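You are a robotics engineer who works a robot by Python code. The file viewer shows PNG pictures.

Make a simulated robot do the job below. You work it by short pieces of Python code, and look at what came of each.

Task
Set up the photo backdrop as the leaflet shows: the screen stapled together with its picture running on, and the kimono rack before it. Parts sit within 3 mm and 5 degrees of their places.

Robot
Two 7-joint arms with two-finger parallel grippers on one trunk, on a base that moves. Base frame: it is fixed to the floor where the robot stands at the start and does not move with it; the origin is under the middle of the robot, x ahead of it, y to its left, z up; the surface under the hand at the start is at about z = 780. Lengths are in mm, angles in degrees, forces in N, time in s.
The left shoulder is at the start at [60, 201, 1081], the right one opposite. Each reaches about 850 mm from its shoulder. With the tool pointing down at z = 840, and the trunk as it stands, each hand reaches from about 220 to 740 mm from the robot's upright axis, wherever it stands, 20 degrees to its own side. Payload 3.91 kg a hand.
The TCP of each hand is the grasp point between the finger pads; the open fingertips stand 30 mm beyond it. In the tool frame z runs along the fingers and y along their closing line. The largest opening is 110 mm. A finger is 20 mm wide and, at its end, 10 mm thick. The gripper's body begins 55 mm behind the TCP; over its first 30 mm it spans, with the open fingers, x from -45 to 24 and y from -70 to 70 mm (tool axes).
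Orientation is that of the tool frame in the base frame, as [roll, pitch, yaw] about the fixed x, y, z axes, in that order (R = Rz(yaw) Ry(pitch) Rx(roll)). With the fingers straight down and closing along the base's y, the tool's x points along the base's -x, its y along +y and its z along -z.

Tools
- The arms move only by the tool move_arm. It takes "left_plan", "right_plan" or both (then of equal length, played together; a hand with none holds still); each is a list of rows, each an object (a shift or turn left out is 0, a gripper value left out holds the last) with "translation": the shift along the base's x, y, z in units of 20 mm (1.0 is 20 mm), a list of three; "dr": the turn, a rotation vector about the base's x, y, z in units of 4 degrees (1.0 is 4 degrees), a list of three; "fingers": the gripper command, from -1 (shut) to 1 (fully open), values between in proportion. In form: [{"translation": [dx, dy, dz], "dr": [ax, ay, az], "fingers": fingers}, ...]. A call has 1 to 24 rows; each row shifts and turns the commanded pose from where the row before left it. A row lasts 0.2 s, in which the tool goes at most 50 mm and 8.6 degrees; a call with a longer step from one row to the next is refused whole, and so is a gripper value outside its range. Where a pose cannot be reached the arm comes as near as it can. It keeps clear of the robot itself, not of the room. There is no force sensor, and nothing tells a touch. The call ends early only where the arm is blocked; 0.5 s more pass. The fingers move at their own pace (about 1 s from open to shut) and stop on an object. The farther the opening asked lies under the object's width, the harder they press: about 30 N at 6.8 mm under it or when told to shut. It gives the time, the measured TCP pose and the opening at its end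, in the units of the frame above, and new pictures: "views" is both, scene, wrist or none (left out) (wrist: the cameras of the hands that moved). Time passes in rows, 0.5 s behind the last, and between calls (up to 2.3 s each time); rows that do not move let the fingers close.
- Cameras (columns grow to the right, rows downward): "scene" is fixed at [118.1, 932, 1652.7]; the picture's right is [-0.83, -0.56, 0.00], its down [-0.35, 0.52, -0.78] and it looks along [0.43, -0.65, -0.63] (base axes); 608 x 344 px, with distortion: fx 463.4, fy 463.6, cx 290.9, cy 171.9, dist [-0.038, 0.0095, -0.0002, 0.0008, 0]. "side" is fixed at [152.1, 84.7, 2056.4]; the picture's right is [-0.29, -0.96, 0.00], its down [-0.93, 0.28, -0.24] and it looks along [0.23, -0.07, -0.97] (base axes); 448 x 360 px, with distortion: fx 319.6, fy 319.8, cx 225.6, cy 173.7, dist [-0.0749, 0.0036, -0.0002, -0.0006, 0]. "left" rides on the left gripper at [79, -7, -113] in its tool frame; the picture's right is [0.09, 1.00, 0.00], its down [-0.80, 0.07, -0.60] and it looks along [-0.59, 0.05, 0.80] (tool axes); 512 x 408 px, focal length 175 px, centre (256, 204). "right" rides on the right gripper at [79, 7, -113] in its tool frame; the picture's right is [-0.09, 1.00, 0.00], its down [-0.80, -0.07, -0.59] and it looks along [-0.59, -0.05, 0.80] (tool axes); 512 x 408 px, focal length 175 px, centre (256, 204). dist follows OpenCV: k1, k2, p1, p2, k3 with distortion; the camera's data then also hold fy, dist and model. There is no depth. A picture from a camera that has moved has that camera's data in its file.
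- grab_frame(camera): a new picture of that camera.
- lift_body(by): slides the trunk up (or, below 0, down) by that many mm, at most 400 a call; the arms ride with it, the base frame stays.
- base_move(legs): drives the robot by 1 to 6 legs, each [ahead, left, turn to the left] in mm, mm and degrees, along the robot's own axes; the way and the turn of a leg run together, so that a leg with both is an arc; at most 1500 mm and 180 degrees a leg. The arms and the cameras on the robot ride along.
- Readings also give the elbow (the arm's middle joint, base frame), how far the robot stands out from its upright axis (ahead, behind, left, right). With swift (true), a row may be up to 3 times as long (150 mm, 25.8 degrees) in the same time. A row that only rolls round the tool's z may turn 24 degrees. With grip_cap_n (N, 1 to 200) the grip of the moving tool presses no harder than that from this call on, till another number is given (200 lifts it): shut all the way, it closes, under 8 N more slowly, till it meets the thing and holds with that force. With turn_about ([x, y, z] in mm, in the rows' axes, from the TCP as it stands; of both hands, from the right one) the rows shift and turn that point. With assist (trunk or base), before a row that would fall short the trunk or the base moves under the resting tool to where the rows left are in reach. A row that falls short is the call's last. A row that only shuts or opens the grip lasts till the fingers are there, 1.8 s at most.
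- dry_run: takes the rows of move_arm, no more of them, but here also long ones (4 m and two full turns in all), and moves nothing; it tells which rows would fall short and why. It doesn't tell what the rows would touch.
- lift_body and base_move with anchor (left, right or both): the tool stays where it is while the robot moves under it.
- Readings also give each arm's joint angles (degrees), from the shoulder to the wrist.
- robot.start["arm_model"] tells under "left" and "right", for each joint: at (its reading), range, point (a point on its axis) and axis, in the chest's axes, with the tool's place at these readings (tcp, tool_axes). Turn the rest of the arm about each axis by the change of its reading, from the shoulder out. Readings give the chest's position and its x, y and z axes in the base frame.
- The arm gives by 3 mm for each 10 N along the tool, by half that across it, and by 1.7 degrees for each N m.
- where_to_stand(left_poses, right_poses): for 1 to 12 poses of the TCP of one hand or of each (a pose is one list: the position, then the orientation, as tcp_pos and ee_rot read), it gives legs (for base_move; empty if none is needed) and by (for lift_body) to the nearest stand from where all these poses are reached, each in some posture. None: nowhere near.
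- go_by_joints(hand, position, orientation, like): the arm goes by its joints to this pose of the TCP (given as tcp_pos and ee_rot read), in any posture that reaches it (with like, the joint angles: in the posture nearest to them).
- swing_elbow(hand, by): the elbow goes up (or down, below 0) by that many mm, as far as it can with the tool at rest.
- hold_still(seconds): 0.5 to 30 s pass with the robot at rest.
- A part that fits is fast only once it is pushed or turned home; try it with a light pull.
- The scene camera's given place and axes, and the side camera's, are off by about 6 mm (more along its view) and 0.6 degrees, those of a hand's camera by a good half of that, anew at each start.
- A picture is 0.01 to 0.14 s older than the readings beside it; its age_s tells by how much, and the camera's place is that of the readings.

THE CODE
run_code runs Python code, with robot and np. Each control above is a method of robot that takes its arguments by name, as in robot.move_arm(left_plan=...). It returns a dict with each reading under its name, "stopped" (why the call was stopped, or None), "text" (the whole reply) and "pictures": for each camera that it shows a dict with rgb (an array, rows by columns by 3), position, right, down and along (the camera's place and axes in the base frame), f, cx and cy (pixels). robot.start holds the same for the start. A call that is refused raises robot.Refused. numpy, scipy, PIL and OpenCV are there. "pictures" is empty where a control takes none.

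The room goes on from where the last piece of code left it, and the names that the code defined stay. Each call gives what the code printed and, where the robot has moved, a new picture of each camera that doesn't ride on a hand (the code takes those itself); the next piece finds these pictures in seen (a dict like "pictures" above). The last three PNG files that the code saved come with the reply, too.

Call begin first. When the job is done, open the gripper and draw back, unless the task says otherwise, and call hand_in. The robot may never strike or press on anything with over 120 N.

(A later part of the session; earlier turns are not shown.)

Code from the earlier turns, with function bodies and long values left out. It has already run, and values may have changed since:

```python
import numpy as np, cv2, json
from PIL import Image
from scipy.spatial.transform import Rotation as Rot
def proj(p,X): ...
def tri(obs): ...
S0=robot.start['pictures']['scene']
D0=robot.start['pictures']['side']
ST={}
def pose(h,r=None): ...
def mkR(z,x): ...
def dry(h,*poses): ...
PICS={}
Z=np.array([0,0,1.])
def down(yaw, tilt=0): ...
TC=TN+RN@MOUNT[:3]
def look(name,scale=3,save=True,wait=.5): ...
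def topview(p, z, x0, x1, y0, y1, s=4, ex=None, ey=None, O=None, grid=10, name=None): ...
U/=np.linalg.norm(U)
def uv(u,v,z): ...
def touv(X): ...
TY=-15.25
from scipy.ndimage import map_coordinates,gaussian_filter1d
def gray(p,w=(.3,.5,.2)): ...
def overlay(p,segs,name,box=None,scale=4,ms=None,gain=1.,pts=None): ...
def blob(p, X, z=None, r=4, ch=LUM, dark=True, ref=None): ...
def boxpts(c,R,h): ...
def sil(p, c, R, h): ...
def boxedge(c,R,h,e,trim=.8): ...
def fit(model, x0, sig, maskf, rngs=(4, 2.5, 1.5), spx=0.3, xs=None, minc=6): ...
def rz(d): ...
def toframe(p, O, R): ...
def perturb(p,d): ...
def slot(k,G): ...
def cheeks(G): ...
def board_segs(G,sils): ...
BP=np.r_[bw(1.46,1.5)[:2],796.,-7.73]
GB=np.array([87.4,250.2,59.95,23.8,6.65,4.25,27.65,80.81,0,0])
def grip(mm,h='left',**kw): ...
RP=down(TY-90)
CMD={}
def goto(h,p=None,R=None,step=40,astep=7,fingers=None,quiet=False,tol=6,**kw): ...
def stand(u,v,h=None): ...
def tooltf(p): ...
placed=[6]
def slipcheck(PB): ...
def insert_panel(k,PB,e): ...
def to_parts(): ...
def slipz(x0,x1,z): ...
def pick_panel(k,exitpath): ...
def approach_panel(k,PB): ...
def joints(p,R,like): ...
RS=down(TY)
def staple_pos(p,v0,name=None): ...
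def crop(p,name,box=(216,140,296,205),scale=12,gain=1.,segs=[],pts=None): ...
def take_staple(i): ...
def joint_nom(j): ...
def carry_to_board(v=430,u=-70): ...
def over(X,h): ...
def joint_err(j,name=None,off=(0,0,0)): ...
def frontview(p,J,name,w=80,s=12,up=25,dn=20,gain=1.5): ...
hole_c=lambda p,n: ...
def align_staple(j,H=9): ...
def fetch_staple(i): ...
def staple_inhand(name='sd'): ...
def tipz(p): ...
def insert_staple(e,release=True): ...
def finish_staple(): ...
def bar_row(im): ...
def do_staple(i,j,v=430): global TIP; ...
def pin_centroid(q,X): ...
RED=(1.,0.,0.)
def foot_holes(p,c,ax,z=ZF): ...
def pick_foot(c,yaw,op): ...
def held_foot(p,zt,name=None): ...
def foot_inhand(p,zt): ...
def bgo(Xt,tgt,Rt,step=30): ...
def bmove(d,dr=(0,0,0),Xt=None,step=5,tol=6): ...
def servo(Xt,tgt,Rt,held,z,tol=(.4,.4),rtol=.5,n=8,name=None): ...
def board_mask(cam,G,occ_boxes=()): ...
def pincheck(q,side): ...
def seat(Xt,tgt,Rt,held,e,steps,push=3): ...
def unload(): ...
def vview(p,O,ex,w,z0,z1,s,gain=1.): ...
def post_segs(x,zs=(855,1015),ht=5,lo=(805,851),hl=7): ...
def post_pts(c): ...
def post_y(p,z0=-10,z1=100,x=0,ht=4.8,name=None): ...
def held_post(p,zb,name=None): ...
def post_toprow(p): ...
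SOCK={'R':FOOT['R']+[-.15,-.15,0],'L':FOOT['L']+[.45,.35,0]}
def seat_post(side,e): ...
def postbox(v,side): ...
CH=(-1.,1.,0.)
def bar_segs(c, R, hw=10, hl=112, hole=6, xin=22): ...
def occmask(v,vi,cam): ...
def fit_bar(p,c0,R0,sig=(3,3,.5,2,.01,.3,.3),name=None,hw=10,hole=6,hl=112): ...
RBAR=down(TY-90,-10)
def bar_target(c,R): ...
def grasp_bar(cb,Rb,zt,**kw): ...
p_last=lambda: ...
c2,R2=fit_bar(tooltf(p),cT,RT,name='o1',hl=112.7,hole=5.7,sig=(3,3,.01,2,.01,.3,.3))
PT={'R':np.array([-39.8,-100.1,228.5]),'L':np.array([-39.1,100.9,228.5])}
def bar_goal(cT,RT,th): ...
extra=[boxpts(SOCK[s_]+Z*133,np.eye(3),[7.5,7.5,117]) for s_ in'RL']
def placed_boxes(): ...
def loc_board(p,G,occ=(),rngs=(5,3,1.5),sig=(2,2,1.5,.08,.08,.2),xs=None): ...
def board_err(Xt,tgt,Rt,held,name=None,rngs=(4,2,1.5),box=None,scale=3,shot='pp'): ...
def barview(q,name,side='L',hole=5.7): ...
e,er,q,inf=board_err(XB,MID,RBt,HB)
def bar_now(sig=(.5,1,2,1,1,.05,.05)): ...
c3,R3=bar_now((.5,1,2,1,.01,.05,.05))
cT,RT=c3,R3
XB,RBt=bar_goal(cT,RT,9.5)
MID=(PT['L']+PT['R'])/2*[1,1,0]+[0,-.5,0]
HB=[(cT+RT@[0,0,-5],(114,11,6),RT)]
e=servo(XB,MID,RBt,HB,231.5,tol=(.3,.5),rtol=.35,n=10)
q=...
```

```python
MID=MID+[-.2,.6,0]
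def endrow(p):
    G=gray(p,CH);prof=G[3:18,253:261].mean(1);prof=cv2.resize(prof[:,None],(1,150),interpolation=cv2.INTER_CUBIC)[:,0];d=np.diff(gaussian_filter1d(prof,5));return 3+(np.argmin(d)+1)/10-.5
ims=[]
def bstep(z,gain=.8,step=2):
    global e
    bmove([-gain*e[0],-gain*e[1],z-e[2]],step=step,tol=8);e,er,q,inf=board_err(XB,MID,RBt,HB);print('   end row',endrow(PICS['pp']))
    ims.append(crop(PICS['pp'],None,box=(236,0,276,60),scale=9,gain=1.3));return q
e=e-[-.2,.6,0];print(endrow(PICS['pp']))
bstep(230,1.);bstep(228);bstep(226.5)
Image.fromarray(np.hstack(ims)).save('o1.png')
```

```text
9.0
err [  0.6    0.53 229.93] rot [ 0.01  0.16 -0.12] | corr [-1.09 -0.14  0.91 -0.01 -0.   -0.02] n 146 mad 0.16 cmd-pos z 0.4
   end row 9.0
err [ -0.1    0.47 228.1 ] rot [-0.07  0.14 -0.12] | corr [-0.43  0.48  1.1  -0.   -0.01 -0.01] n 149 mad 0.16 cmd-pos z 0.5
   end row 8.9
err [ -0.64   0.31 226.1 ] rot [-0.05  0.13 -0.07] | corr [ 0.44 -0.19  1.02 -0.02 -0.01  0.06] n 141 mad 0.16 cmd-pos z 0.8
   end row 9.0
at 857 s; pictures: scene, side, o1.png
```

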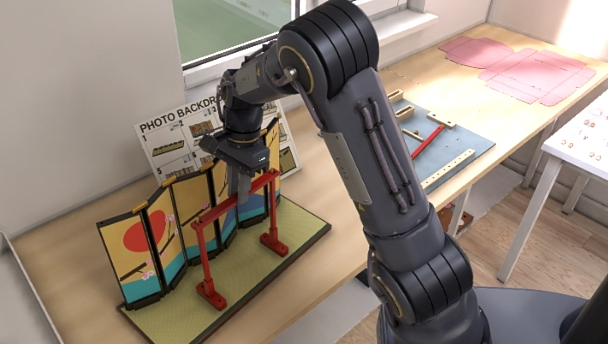

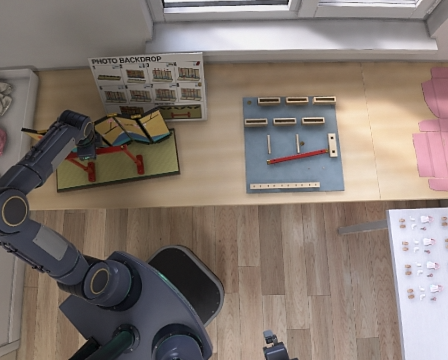

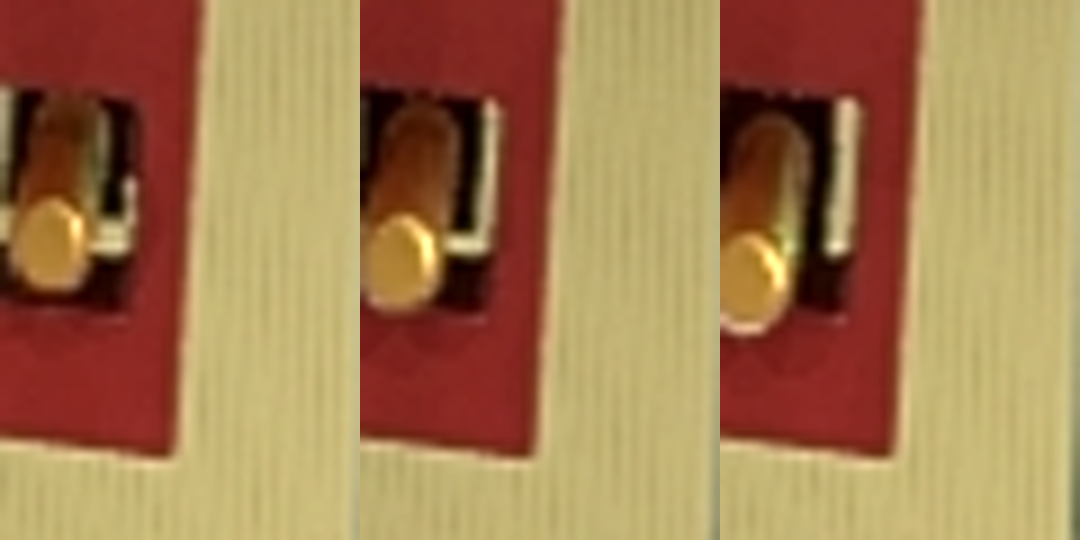

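```python
ims=[]
def bstep(z,gain=.7,step=2):
    global e
    bmove([-gain*e[0],-gain*e[1],z-e[2]],step=step,tol=8);e,er,q,inf=board_err(XB,MID,RBt,HB);r=endrow(PICS['pp']);print('   end row',r)
    ims.append(crop(PICS['pp'],None,box=(226,0,296,70),scale=5,gain=1.3));return r
for z,st in((223,1.5),(218,2),(208,3),(190,4),(170,4)):
    r=bstep(z,step=st)
    if abs(r-9)>.8: print('tilt');break
Image.fromarray(np.hstack(ims)).save('o1.png');Image.fromarray(PICS['pp']['rgb'][::-1,::-1]).resize((1024,816)).save('o2.png')
```

```text
err [  0.29  -0.16 222.21] rot [ 0.06  0.11 -0.06] | corr [ 0.86  0.21  0.69 -0.02 -0.02  0.06] n 145 mad 0.15 cmd-pos z 1.3
   end row 9.0
err [  0.03   0.07 218.85] rot [-0.05  0.13 -0.11] | corr [-0.98 -0.26  0.8  -0.01 -0.   -0.03] n 132 mad 0.13 cmd-pos z 0.5
   end row 9.0
err [ -0.57  -0.62 208.12] rot [-0.01  0.19 -0.13] | corr [-0.34 -0.65  0.39 -0.01 -0.    0.03] n 133 mad 0.12 cmd-pos z -0.0
   end row 9.0
err [ -0.08  -1.04 189.77] rot [ 0.    0.12 -0.16] | corr [-0.85 -1.21  1.16 -0.02 -0.01 -0.03] n 142 mad 0.12 cmd-pos z 1.0
   end row 9.2
err [  0.69  -0.52 169.96] rot [ 0.05  0.14 -0.12] | corr [-0.26 -0.24  0.19 -0.02  0.    0.03] n 147 mad 0.12 cmd-pos z 0.1
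   end row 9.0
at 865 s; pictures: scene, side, o1.png, o2.png
```

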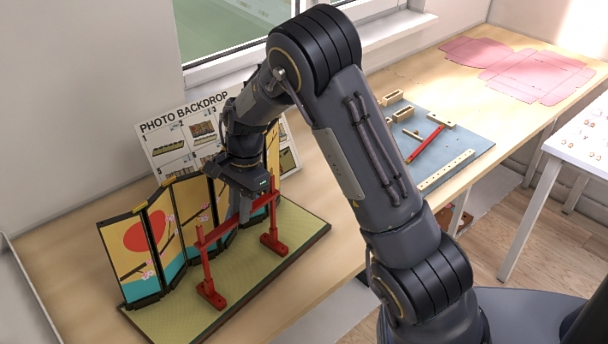

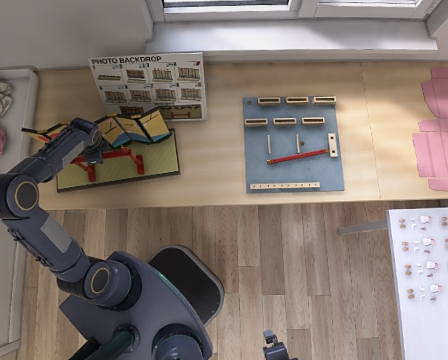

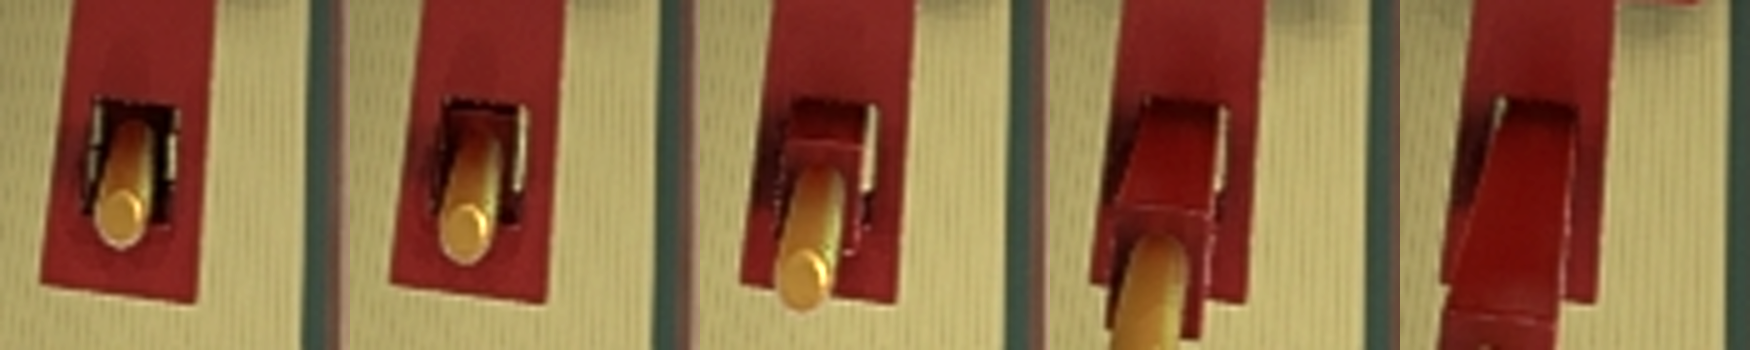

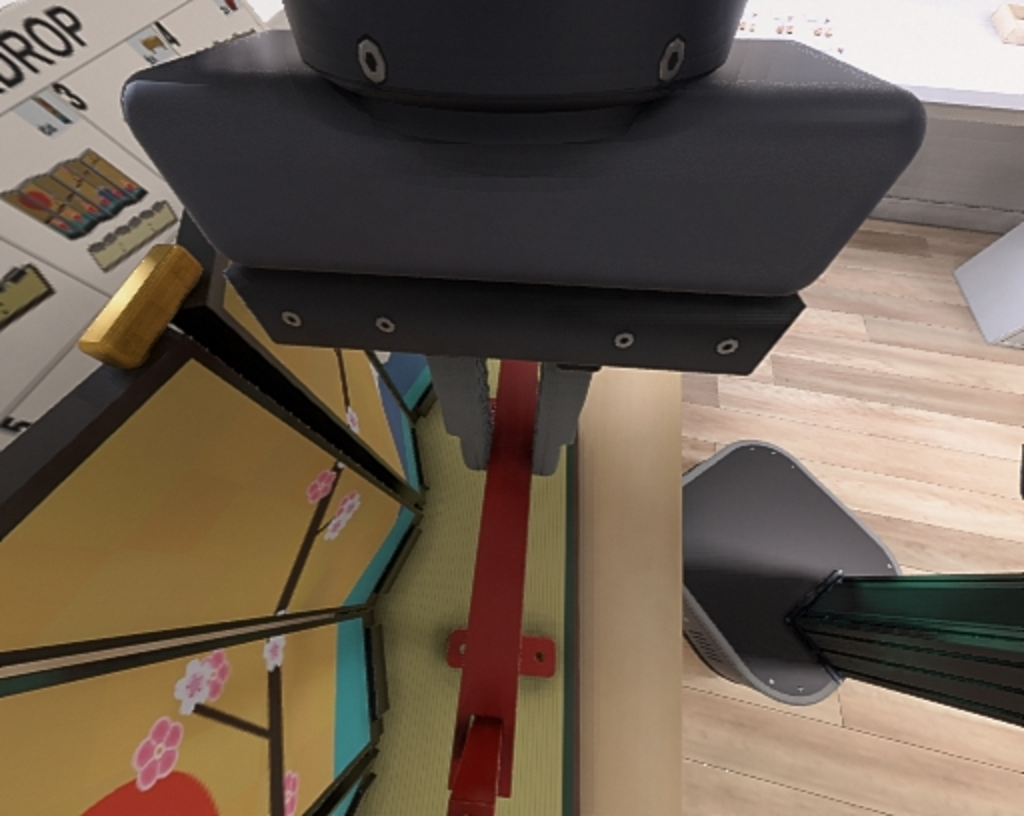

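```python
t0_,R0_=pose('left',robot.start)
for a,b in(((1292,195),(590,538)),((1318,166),(612,533)),((1297,143),(605,505)),((1270,178),(583,512))):
    X,er_=tri([(S0,(a[0]+.5)/3-.5,(a[1]+.5)/3-.5),(D0,(b[0]+.5)/3-.5,(b[1]+.5)/3-.5)]);print(R0_.T@(X-t0_),er_)
ims=[]
for P in(S0,D0):
    c=t0_+R0_@TC;u_,v_=proj(P,c)[0].astype(int)
    pts=[t0_+R0_@np.array(x,float) for x in[(0,0,30),(0,0,-113),TC,(100,-7,-113),(120,-7,-113),(100,-7,-140),(0,55,30),(0,-55,30)]]
    ims.append(overlay(P,[(pts[1],pts[2]),(pts[0],pts[1])],None,box=(u_-55,v_-35,u_+25,v_+65),scale=9,pts=pts)[::-1,::-1])
Image.fromarray(np.hstack(ims)).save('o1.png')
```

```text
[  86.34    3.79 -111.7 ] [1.39, 1.39]
[  92.41  -15.67 -126.3 ] [0.1, 0.1]
[  73.12  -17.03 -137.76] [2.56, 2.56]
[  67.21    2.81 -119.14] [1.29, 1.29]
at 865 s; pictures: o1.png
```

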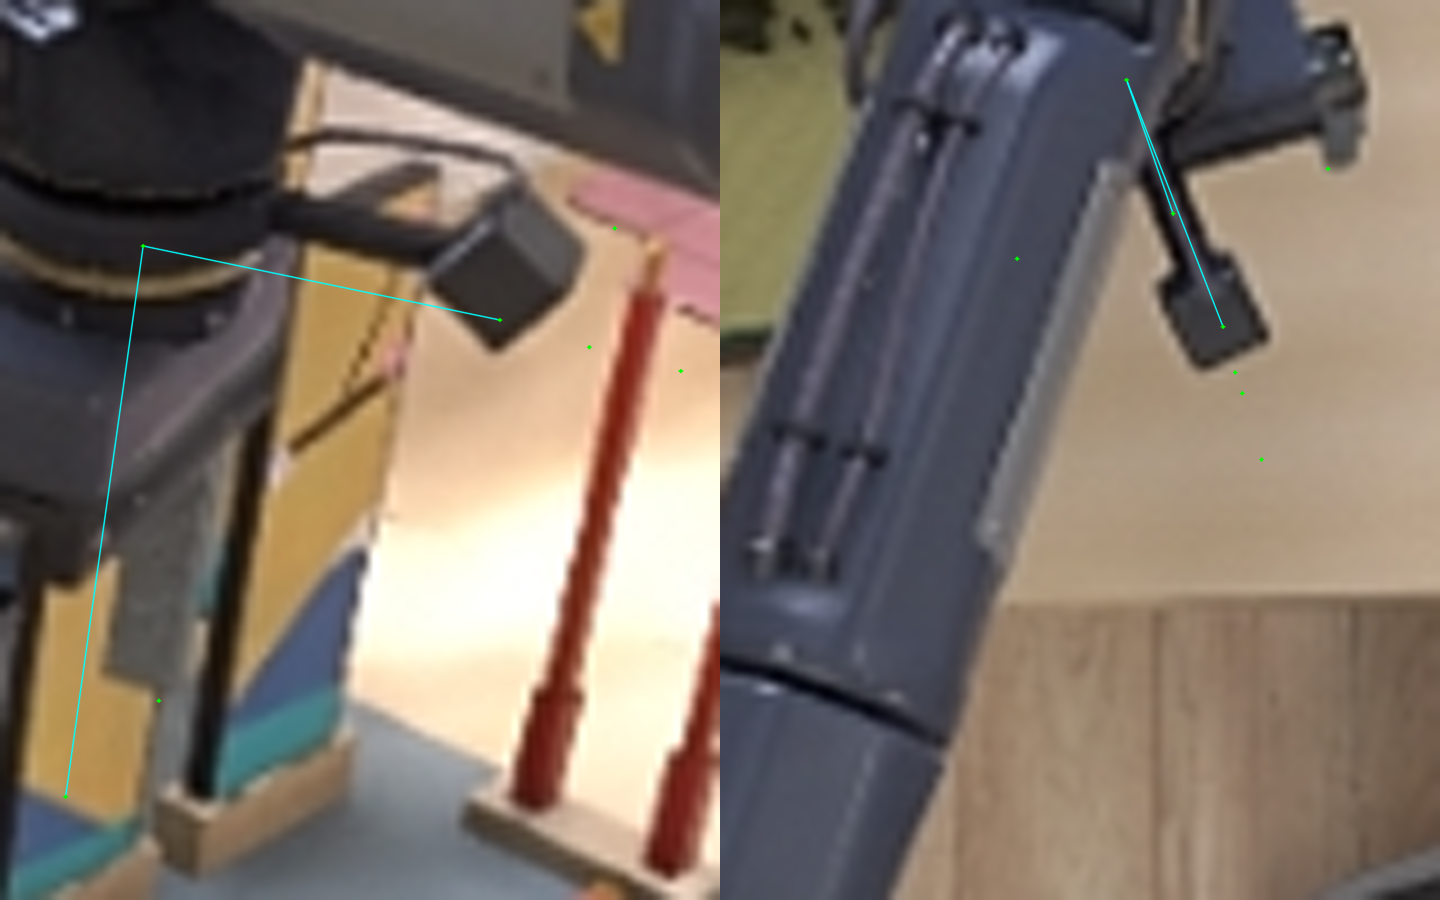

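```python
ims=[]
for z,st in((145,4),(120,4),(95,4),(76,3),(70,2)):
    r=bstep(z,step=st)
    if abs(r-9)>1: print('tilt');break
Image.fromarray(np.hstack(ims)).save('o1.png')
```

```text
err [ -0.99   0.22 144.76] rot [ 0.02  0.11 -0.08] | corr [ 0.59 -0.46  0.67 -0.04 -0.    0.  ] n 163 mad 0.11 cmd-pos z 0.8
   end row 8.9
err [ -0.42   1.33 120.92] rot [-0.05  0.13 -0.21] | corr [-0.83 -0.68  0.4  -0.05  0.   -0.08] n 167 mad 0.10 cmd-pos z -0.4
   end row 9.0
err [-0.18  0.21 95.72] rot [-0.01  0.18 -0.19] | corr [-0.3  -0.21  0.51 -0.07  0.01 -0.14] n 175 mad 0.12 cmd-pos z -1.0
   end row 9.0
err [ 0.2   0.1  74.51] rot [ 0.    0.2  -0.11] | corr [ 0.05 -0.55  0.75 -0.04  0.03  0.1 ] n 192 mad 0.14 cmd-pos z 0.7
   end row 8.9
err [-0.03  0.05 70.25] rot [-0.07  0.2  -0.17] | corr [ 0.36  0.1  -0.13 -0.08  0.01 -0.03] n 199 mad 0.15 cmd-pos z -0.4
   end row 9.0
at 876 s; pictures: scene, side, o1.png
```

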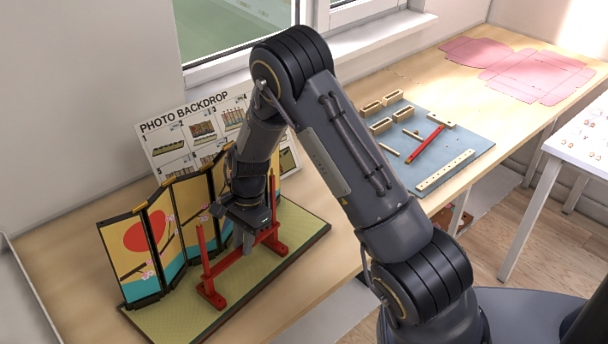

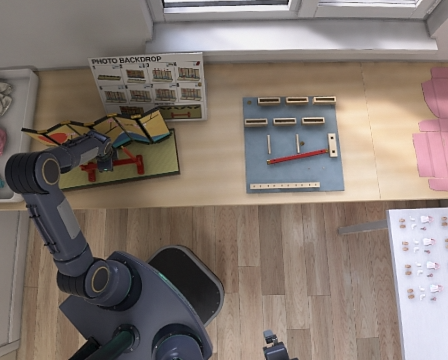

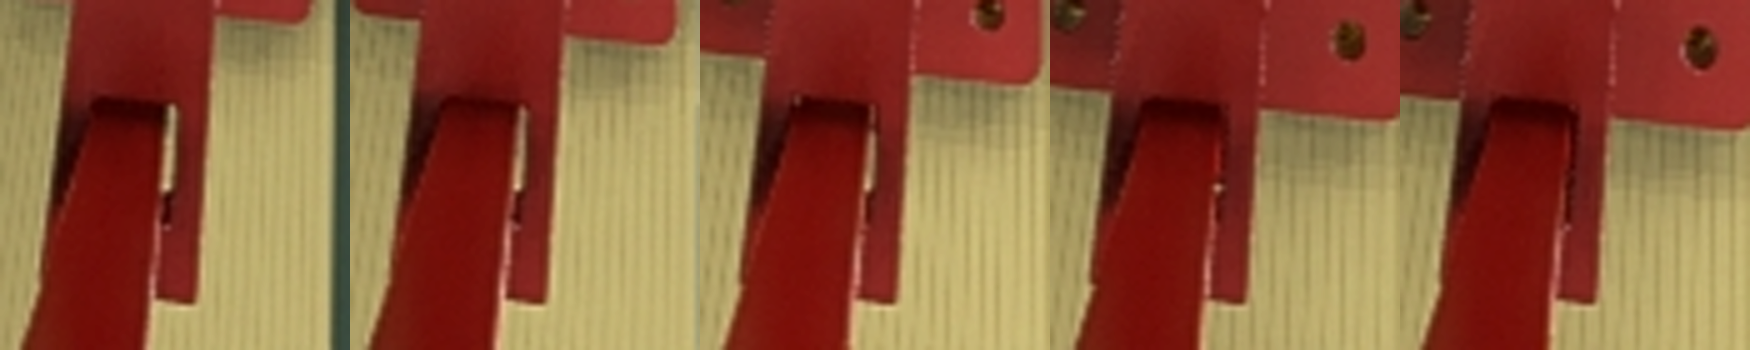

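```python
r=bstep(67.5,step=1.5);bmove([0,0,-2],step=2,tol=9);e,er,q,inf=board_err(XB,MID,RBt,HB);print(endrow(PICS['pp']))
unload();grip(34);p=look('lr',save=False);print(endrow(p))
bmove([0,0,40],step=10);bmove([0,0,190],step=20)
extra.append(boxpts(MID+Z*73,np.eye(3),[11,114,6]))
e,er,q,inf=board_err(XB,MID,RBt,[],'o1')
goto('left',uv(390,520,1130),RP)
stand(-130,-140,-45)
goto('left',uv(470,-185,1000),RS,fingers=1);goto('left',uv(520,-185,880),RS);p=look('tb0',save=False)
topview(p,799.5,450,530,-325,-45,s=5.5,ex=U,name='o2');
```

```text
err [-0.11  0.22 67.56] rot [-0.05  0.21 -0.09] | corr [-0.55 -0.21  0.43 -0.02 -0.01  0.12] n 206 mad 0.13 cmd-pos z 0.1
   end row 9.0
err [ 0.23  0.26 66.71] rot [-0.04  0.1  -0.14] | corr [ 0.   -0.59  1.04 -0.07  0.01 -0.  ] n 201 mad 0.14 cmd-pos z -0.4
9.0
gap 34.1
8.9
err [ -1.14   0.88 294.88] rot [-0.01  0.03 -0.06] | corr [-0.81 -0.34  0.15 -0.01 -0.    0.1 ] n 162 mad 0.22 cmd-pos z 0.5
left [ 509.7  397.7 1130.1] [179.8  -0.1  74.9] gap 34.1 J [ 26  -5  -7 108 -19  67 -71] t 884.3
stand [-129.73 -137.04] -46.0 tcp [ 386.8   -49.02 1130.8 ]
left [ 404.9 -302.1  999. ] [-179.9   -0.2  164.8] gap 109.4 J [ 14  28 -13  95 -16  51  31] t 891.1
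left [ 451.2 -316.   879.3] [-179.9   -0.2  164.7] gap 109.4 J [ 22  47 -12  84 -13  41  26] t 892.4
at 893 s; pictures: scene, side, o1.png, o2.png
```

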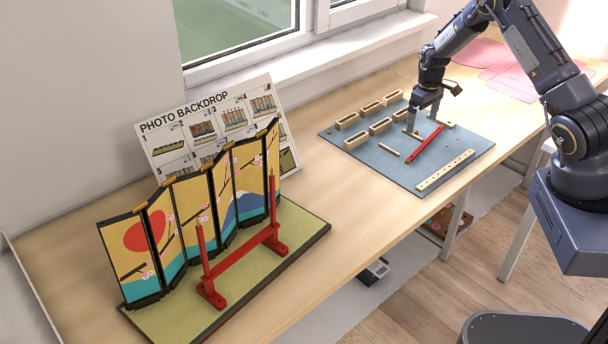

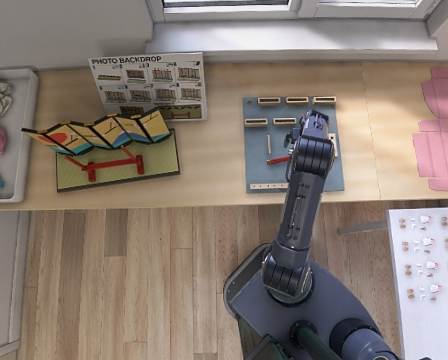

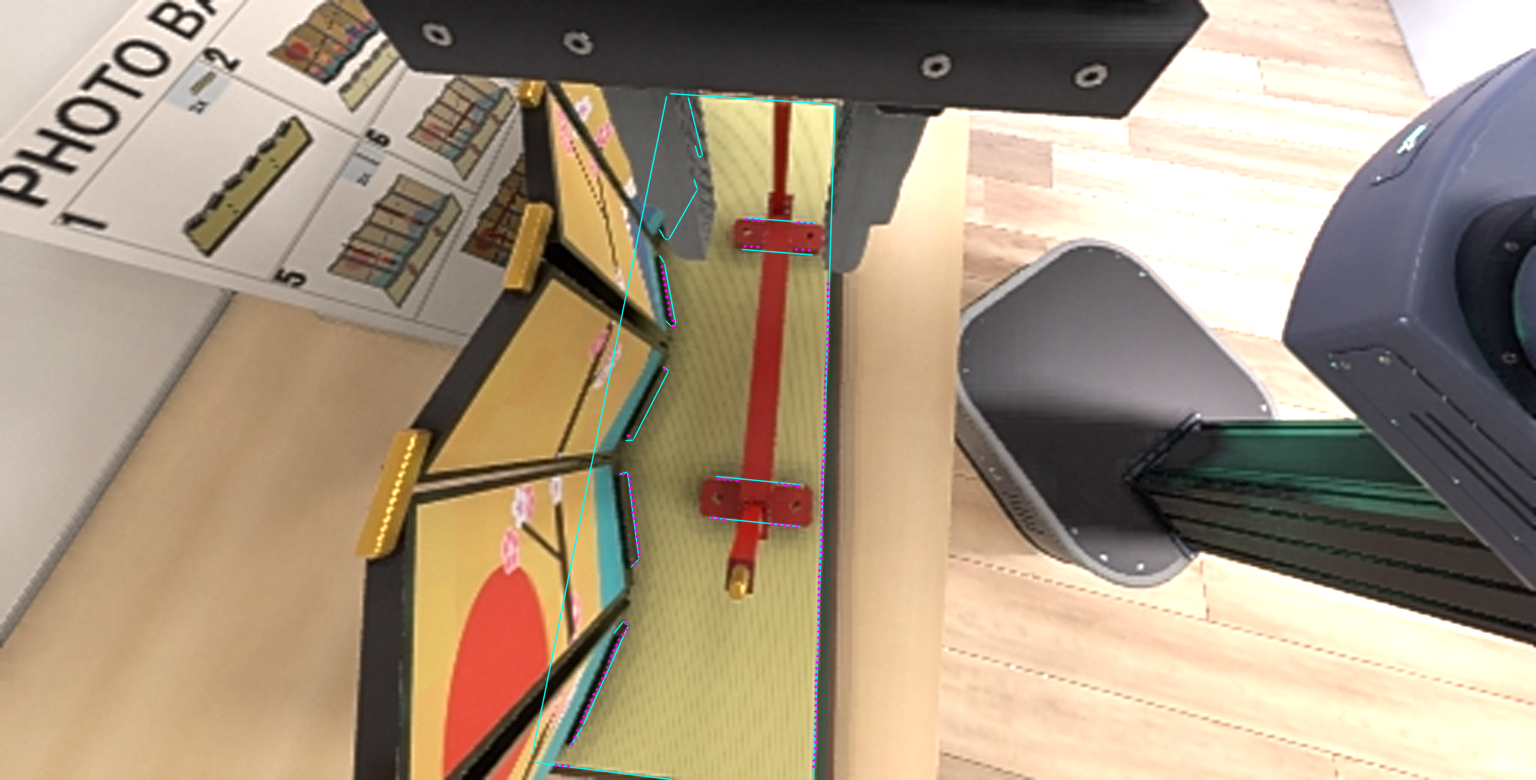

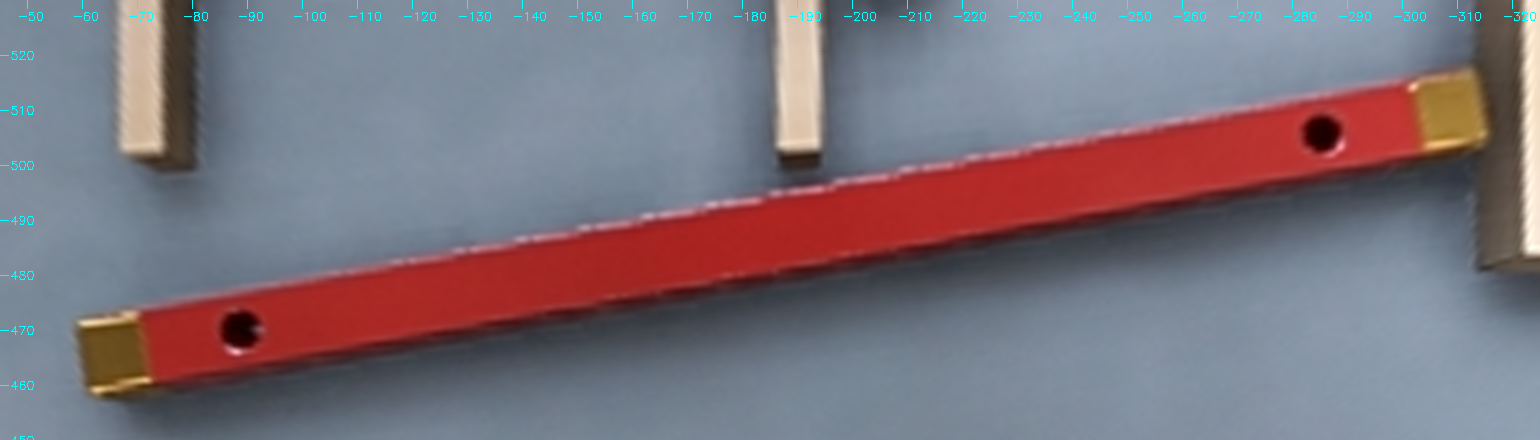

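```python
import inspect
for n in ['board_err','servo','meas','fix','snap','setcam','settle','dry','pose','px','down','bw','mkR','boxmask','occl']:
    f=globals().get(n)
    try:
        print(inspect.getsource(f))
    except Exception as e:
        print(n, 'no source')
print(extra); print(BP); print(PT)
p=PICS['tb0']
Image.fromarray(p['rgb'][::-1,::-1]).resize((1536,1224),Image.LANCZOS).save('a.png')
topview(p,799.5,420,600,-350,-30,s=4,ex=U,name='b')
```

```text
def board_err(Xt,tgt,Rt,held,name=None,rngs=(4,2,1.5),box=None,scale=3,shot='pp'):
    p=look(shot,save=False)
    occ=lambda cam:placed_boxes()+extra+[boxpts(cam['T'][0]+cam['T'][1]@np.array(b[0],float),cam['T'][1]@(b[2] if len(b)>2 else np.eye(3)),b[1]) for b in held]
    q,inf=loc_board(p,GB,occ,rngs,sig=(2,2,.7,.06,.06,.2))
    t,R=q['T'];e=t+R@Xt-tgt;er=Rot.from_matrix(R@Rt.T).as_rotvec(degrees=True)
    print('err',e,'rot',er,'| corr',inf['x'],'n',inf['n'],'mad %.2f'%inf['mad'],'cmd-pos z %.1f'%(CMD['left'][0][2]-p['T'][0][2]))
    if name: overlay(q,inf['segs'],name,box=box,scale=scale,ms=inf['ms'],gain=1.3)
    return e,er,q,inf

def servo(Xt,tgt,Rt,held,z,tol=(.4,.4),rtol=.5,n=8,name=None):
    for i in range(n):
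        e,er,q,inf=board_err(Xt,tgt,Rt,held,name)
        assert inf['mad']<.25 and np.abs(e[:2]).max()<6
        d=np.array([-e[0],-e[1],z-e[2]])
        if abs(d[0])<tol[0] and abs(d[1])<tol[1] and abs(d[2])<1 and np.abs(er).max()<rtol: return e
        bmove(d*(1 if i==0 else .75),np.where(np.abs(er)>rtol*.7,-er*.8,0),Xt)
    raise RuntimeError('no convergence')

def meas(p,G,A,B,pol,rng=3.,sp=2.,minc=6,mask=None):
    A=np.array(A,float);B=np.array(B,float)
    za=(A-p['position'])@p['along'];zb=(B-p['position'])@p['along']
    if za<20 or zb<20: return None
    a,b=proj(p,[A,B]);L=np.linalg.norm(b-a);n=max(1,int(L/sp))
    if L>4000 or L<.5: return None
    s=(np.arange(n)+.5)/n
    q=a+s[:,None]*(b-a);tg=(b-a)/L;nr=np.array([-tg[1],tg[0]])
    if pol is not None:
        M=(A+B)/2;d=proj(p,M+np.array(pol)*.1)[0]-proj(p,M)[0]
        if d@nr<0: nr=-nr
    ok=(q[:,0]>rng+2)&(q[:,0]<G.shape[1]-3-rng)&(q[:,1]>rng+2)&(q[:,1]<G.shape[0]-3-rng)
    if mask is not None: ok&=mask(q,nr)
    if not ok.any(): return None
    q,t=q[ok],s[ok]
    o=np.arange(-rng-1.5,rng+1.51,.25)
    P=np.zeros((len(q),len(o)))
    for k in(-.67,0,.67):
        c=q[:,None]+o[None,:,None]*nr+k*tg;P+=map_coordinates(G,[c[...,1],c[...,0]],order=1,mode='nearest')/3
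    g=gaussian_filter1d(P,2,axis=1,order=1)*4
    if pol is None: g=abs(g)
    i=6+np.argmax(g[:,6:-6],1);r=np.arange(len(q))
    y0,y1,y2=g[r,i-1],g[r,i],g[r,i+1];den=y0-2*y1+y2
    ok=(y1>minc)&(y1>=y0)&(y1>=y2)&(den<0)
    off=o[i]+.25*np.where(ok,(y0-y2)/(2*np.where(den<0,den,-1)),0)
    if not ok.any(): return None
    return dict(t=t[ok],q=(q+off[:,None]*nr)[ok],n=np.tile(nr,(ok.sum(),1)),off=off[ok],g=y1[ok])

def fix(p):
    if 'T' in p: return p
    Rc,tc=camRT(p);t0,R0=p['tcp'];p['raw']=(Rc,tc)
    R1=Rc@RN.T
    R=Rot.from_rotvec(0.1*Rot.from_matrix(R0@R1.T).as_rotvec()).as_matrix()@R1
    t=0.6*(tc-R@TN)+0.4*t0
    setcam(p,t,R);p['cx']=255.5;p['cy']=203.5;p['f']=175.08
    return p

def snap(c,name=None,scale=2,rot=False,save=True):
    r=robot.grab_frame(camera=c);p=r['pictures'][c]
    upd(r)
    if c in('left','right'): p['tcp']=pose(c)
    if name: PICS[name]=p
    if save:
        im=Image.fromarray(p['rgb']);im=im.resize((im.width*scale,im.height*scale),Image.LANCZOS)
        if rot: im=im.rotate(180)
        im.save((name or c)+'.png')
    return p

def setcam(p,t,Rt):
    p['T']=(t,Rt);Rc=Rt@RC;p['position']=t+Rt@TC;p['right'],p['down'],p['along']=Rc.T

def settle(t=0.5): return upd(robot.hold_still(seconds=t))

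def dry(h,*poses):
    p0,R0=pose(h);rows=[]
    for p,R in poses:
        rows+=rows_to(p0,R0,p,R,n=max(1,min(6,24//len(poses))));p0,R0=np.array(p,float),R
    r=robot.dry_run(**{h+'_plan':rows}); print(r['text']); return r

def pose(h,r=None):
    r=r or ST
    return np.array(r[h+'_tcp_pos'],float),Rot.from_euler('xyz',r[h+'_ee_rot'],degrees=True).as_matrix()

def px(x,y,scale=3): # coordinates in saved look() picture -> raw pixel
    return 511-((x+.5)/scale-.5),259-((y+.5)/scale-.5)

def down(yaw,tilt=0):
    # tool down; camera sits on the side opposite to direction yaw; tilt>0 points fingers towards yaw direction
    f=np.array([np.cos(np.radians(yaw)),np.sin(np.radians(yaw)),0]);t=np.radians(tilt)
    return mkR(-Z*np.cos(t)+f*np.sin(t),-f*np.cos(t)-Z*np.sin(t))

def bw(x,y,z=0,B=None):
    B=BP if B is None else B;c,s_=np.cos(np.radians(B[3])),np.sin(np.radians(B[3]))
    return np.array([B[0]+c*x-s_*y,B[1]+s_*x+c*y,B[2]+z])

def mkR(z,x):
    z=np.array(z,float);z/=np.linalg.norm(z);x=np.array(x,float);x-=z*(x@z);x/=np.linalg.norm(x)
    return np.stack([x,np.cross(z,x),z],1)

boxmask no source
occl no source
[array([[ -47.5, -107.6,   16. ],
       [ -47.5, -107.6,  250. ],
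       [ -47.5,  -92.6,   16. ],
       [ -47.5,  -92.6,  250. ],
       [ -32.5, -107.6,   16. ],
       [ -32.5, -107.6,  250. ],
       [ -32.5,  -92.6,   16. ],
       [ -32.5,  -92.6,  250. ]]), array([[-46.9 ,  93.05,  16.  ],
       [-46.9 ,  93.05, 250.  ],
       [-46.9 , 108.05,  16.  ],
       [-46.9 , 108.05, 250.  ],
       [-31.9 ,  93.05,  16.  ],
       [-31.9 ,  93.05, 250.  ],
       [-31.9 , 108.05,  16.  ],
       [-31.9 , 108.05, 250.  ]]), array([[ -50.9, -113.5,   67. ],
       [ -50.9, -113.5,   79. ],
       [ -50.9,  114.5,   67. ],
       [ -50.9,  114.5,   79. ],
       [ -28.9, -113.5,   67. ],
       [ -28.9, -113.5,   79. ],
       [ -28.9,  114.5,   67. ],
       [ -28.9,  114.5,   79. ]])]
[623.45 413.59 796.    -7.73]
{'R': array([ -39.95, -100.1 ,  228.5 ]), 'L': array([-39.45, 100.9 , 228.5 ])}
at 893 s; pictures: a.png, b.png
```

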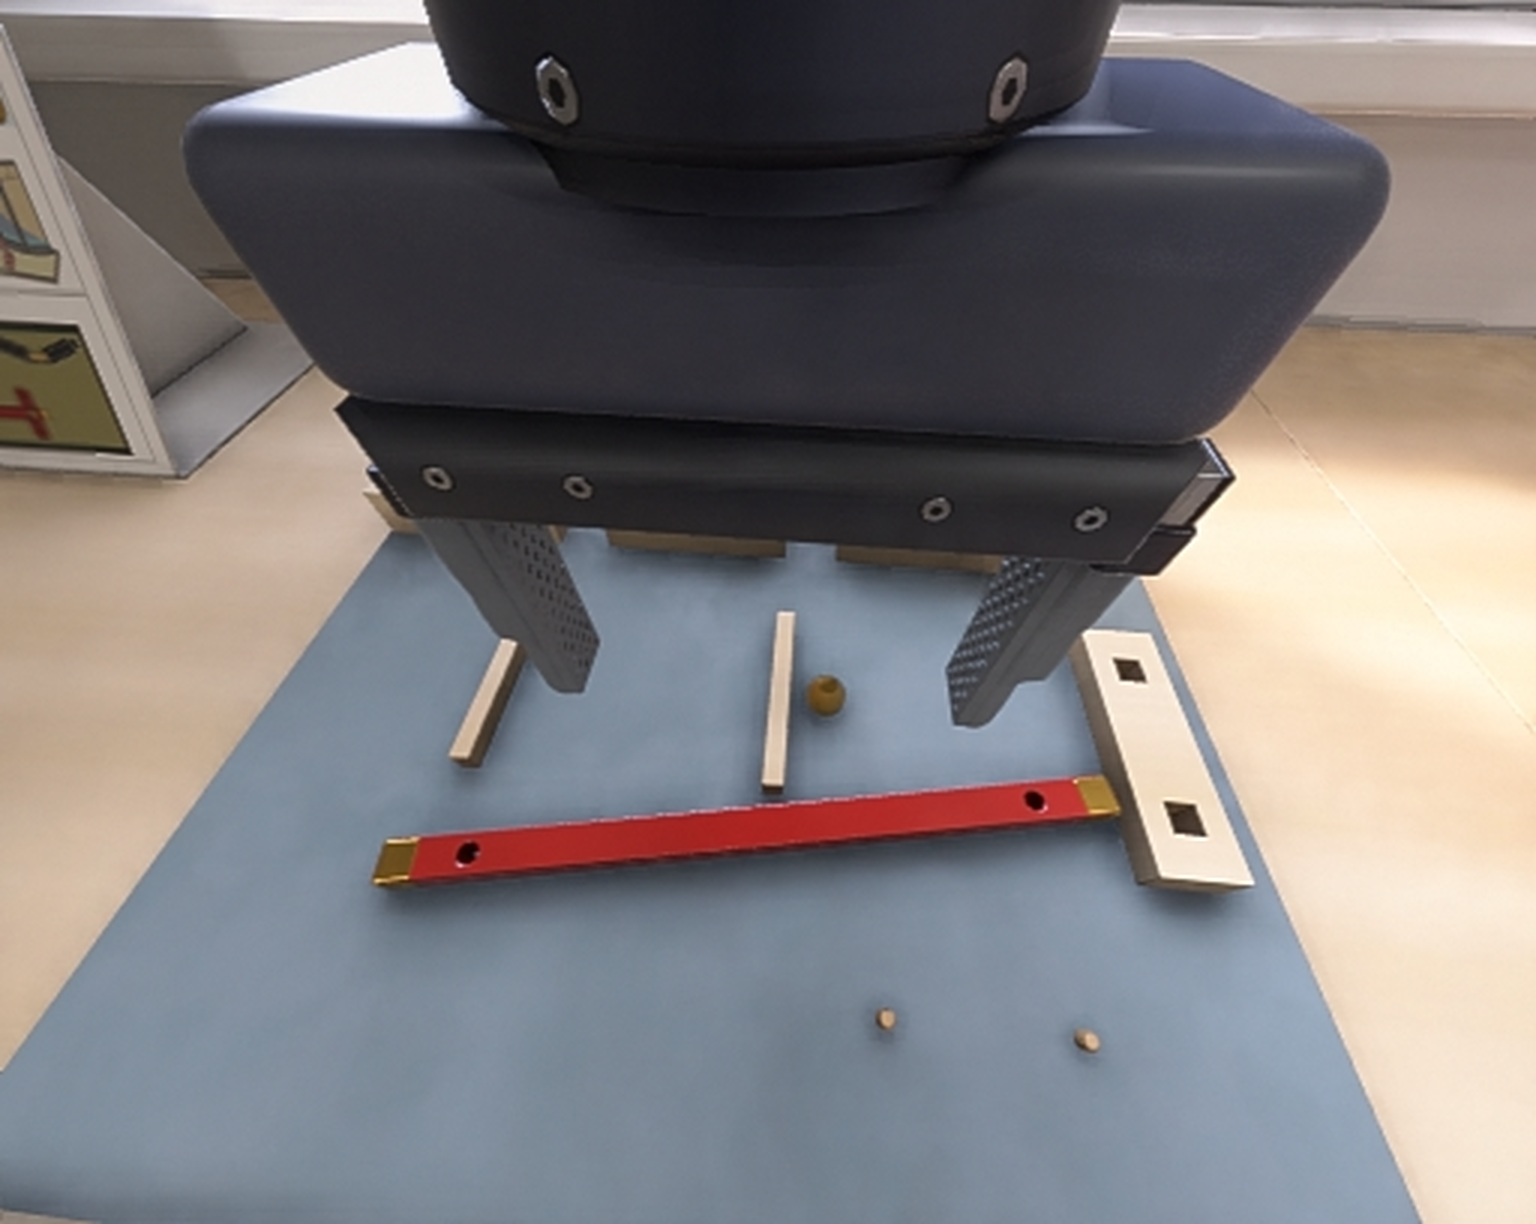

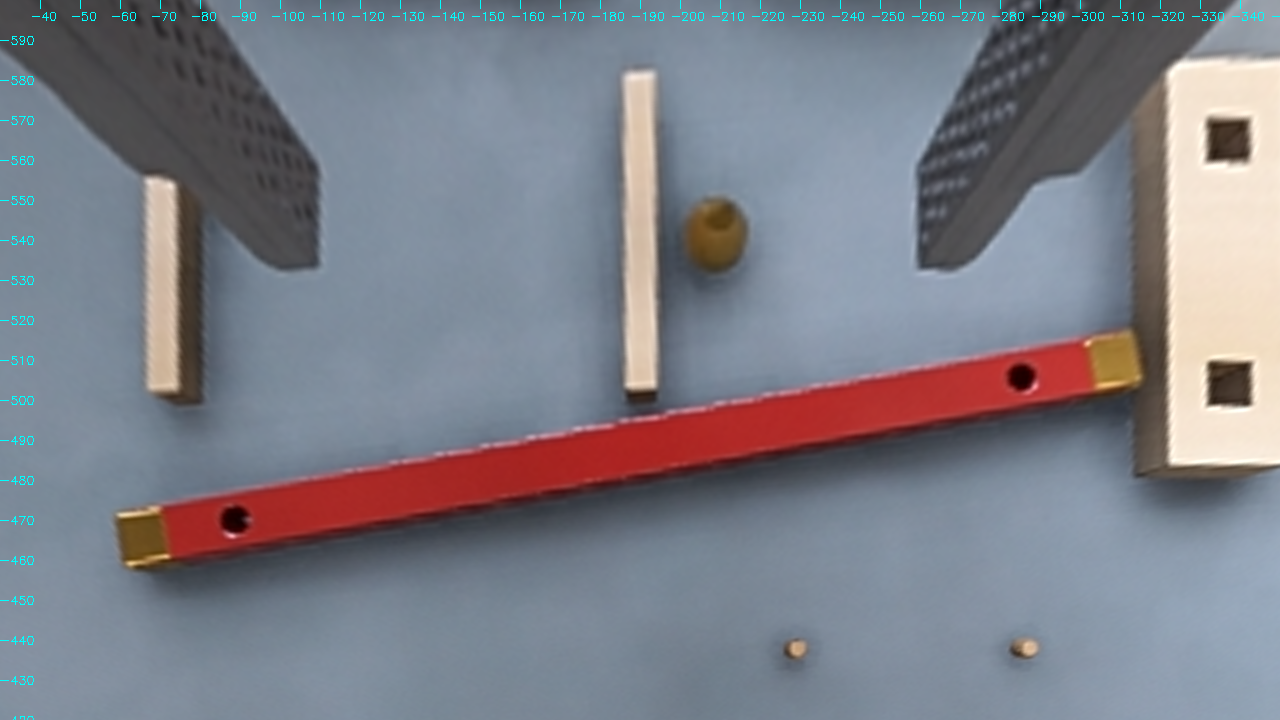

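```python
ims=[PICS[k]['rgb'][::-1,::-1] for k in ['lf0','lf1','lf2','lf3']]
Image.fromarray(np.vstack([np.hstack(ims[:2]),np.hstack(ims[2:])])).resize((1536,1224),Image.LANCZOS).save('a.png')
```

```text
at 893 s; pictures: a.png
```

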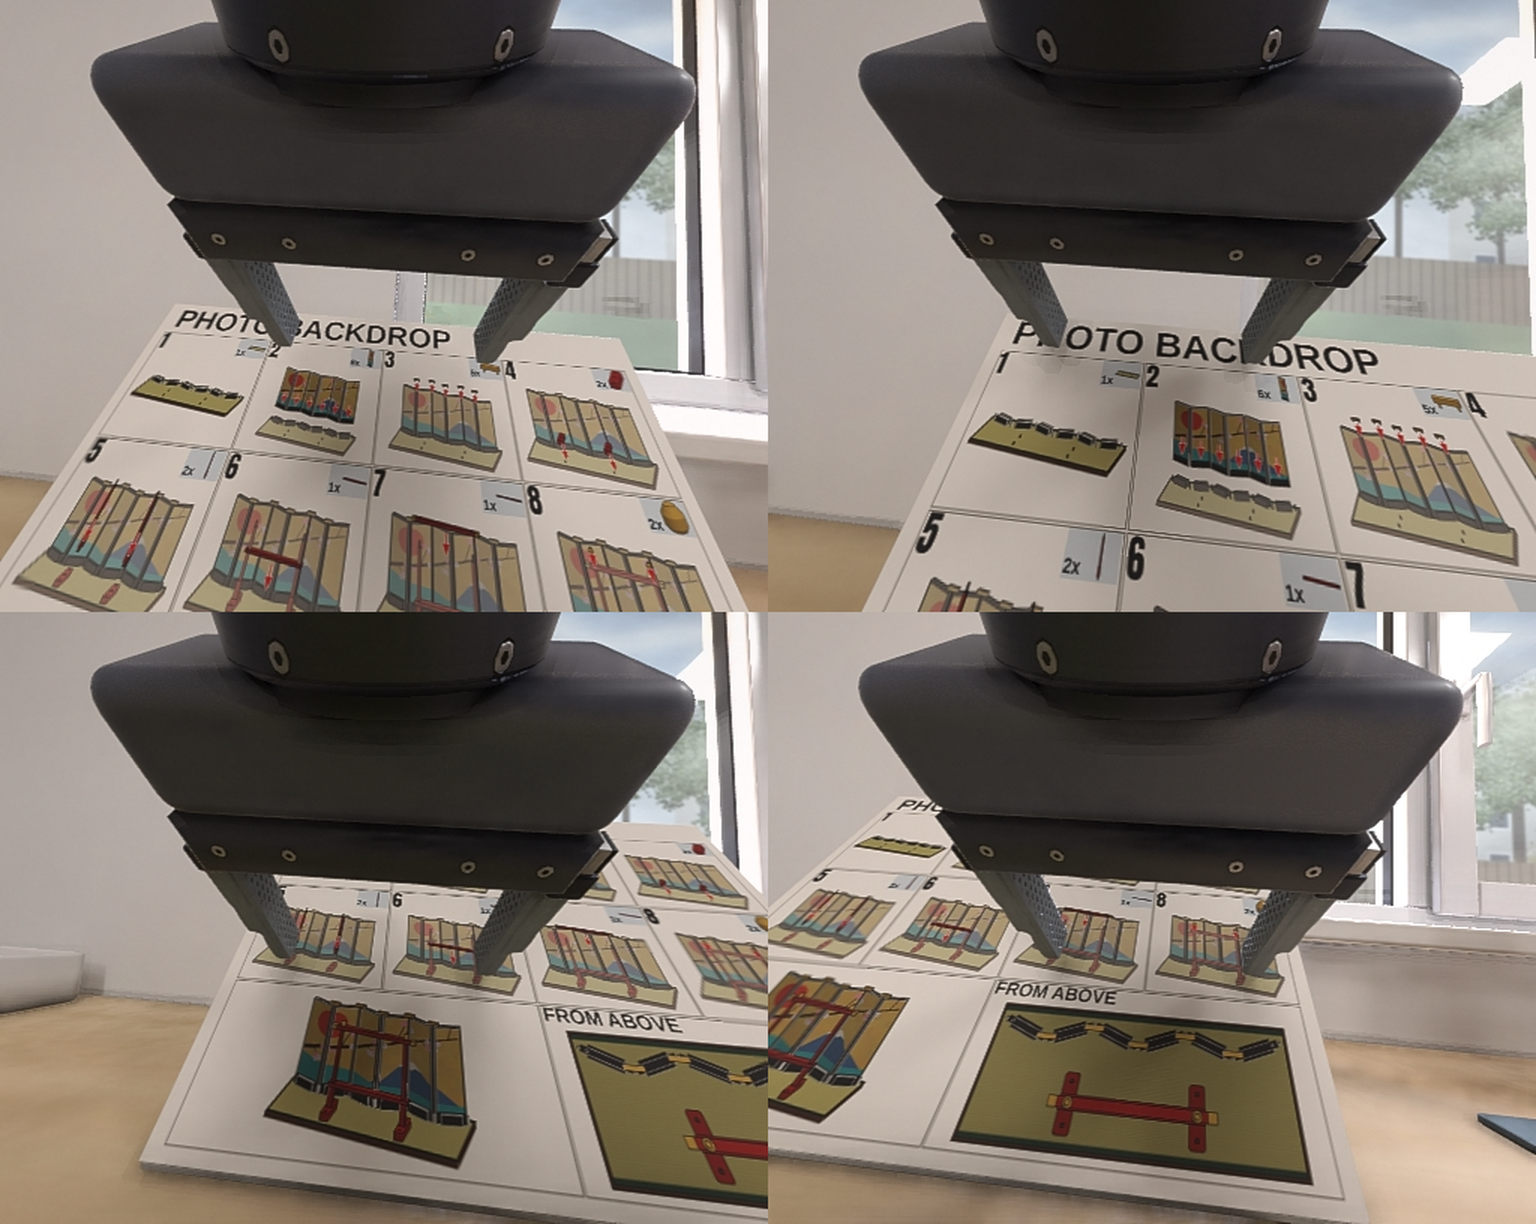

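```python
def tb_segs(c,R,hw=7,rh=3.5,xin=22,x1=108):
    P=lambda a,b:c+R@[a,b,0];S=[]
    for s_ in(-1,1):
        for a,b in((xin,50),(50,80),(80,x1)): S.append((P(a,s_*hw),P(b,s_*hw),R[:,1]*s_,CH))
    return S
def tb_fit(p,c0,R0,name=None,xin=22,hole=True,box=(196,0,316,200)):
    def pose_(v): return c0+R0@[0,v[0],0],R0@rz(v[1])
    f=lambda v:[(p,tb_segs(*pose_(v),hw=7+v[2],xin=xin))]
    v,inf=fit(f,np.zeros(3),(3,2,.5),occmask,(4,2,1.5),spx=.25)
    c,R=pose_(v);h=None
    if hole:
        h=blob(p,c+R[:,0]*100,r=4.4,ch=RED);d=R.T@(h-c);c=c+R[:,0]*(d[0]-100)
    print('tb fit',v,'mad %.2f'%inf['mad'],inf['n'],'hole',None if h is None else d)
    if name: overlay(p,tb_segs(c,R,hw=7+v[2],xin=xin),name,box=box,scale=5,ms=inf['ms'],pts=None if h is None else [h])
    return c,R
hL=uv(470.0,-88.7,799.5);hR=uv(505.7,-285.5,799.5)
cb=(hL+hR)/2;Rb=mkR(Z,hL-hR);yb=np.degrees(np.arctan2(*(hR-hL)[1::-1]));print(yb,TY-90)
RTB=down(yb,5)
print(ST['left_joint_angles'] if 'left_joint_angles' in ST else [k for k in ST.keys()])
r=dry('left',(np.r_[(cb+Rb[:,0]*24)[:2],880],RTB),(np.r_[(cb+Rb[:,0]*24)[:2],820],RTB))
```

```text
-94.96328361265661 -105.25
['stopped', 'text', 'time', 'left_tcp_pos', 'left_ee_rot', 'left_finger_gap', 'left_joint angles', 'left_elbow', 'right_tcp_pos', 'right_ee_rot', 'right_finger_gap', 'right_joint angles', 'right_elbow', 'trunk travel left (down, up)', 'robot x, y, heading', 'stands out', 'chest position', 'chest axes', 'pictures']
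every row is in reach
at 893 s; pictures: scene, side
```

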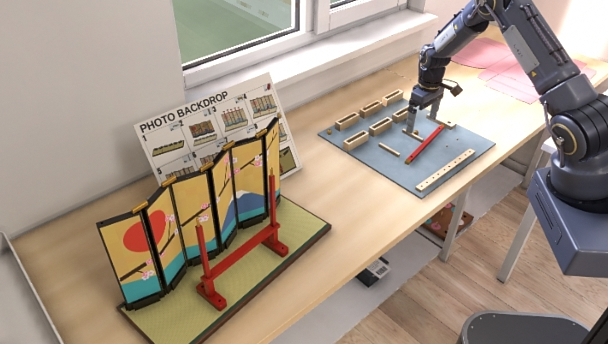

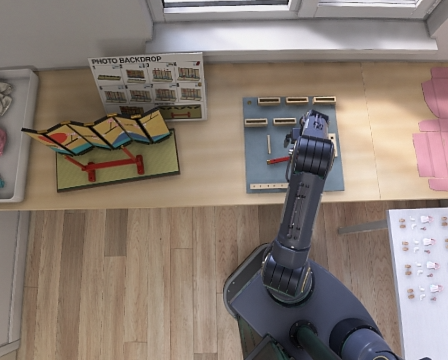

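```python
goto('left',np.r_[(cb+Rb[:,0]*24)[:2],880],RTB,fingers=36/55-1)
goto('left',np.r_[(cb+Rb[:,0]*24)[:2],842],RTB,step=15)
print(ST['left_joint angles'])
p=look('ta');c1,R1=tb_fit(p,cb,Rb,name='a',xin=0);print(touv(c1),touv(p['T'][0]))
```

```text
left [ 422.4 -284.6  879.2] [-179.9    4.9   85.1] gap 35.8 J [ 40  41   9  96 -33  35 -42] t 895.8
left [ 422.1 -285.4  842. ] [-179.8    4.9   85. ] gap 35.8 J [ 39  46   7  94 -34  31 -41] t 896.8
[39.4, 45.9, 7.2, 94.2, -34.2, 31.0, -41.3]
tb fit [-0.33 -0.08 -0.07] mad 0.05 126 hole [101.51  -0.13   0.  ]
[ 487.91 -185.56  799.5 ] [ 482.66 -163.04  841.55]
at 897 s; pictures: scene, side, ta.png, a.png
```

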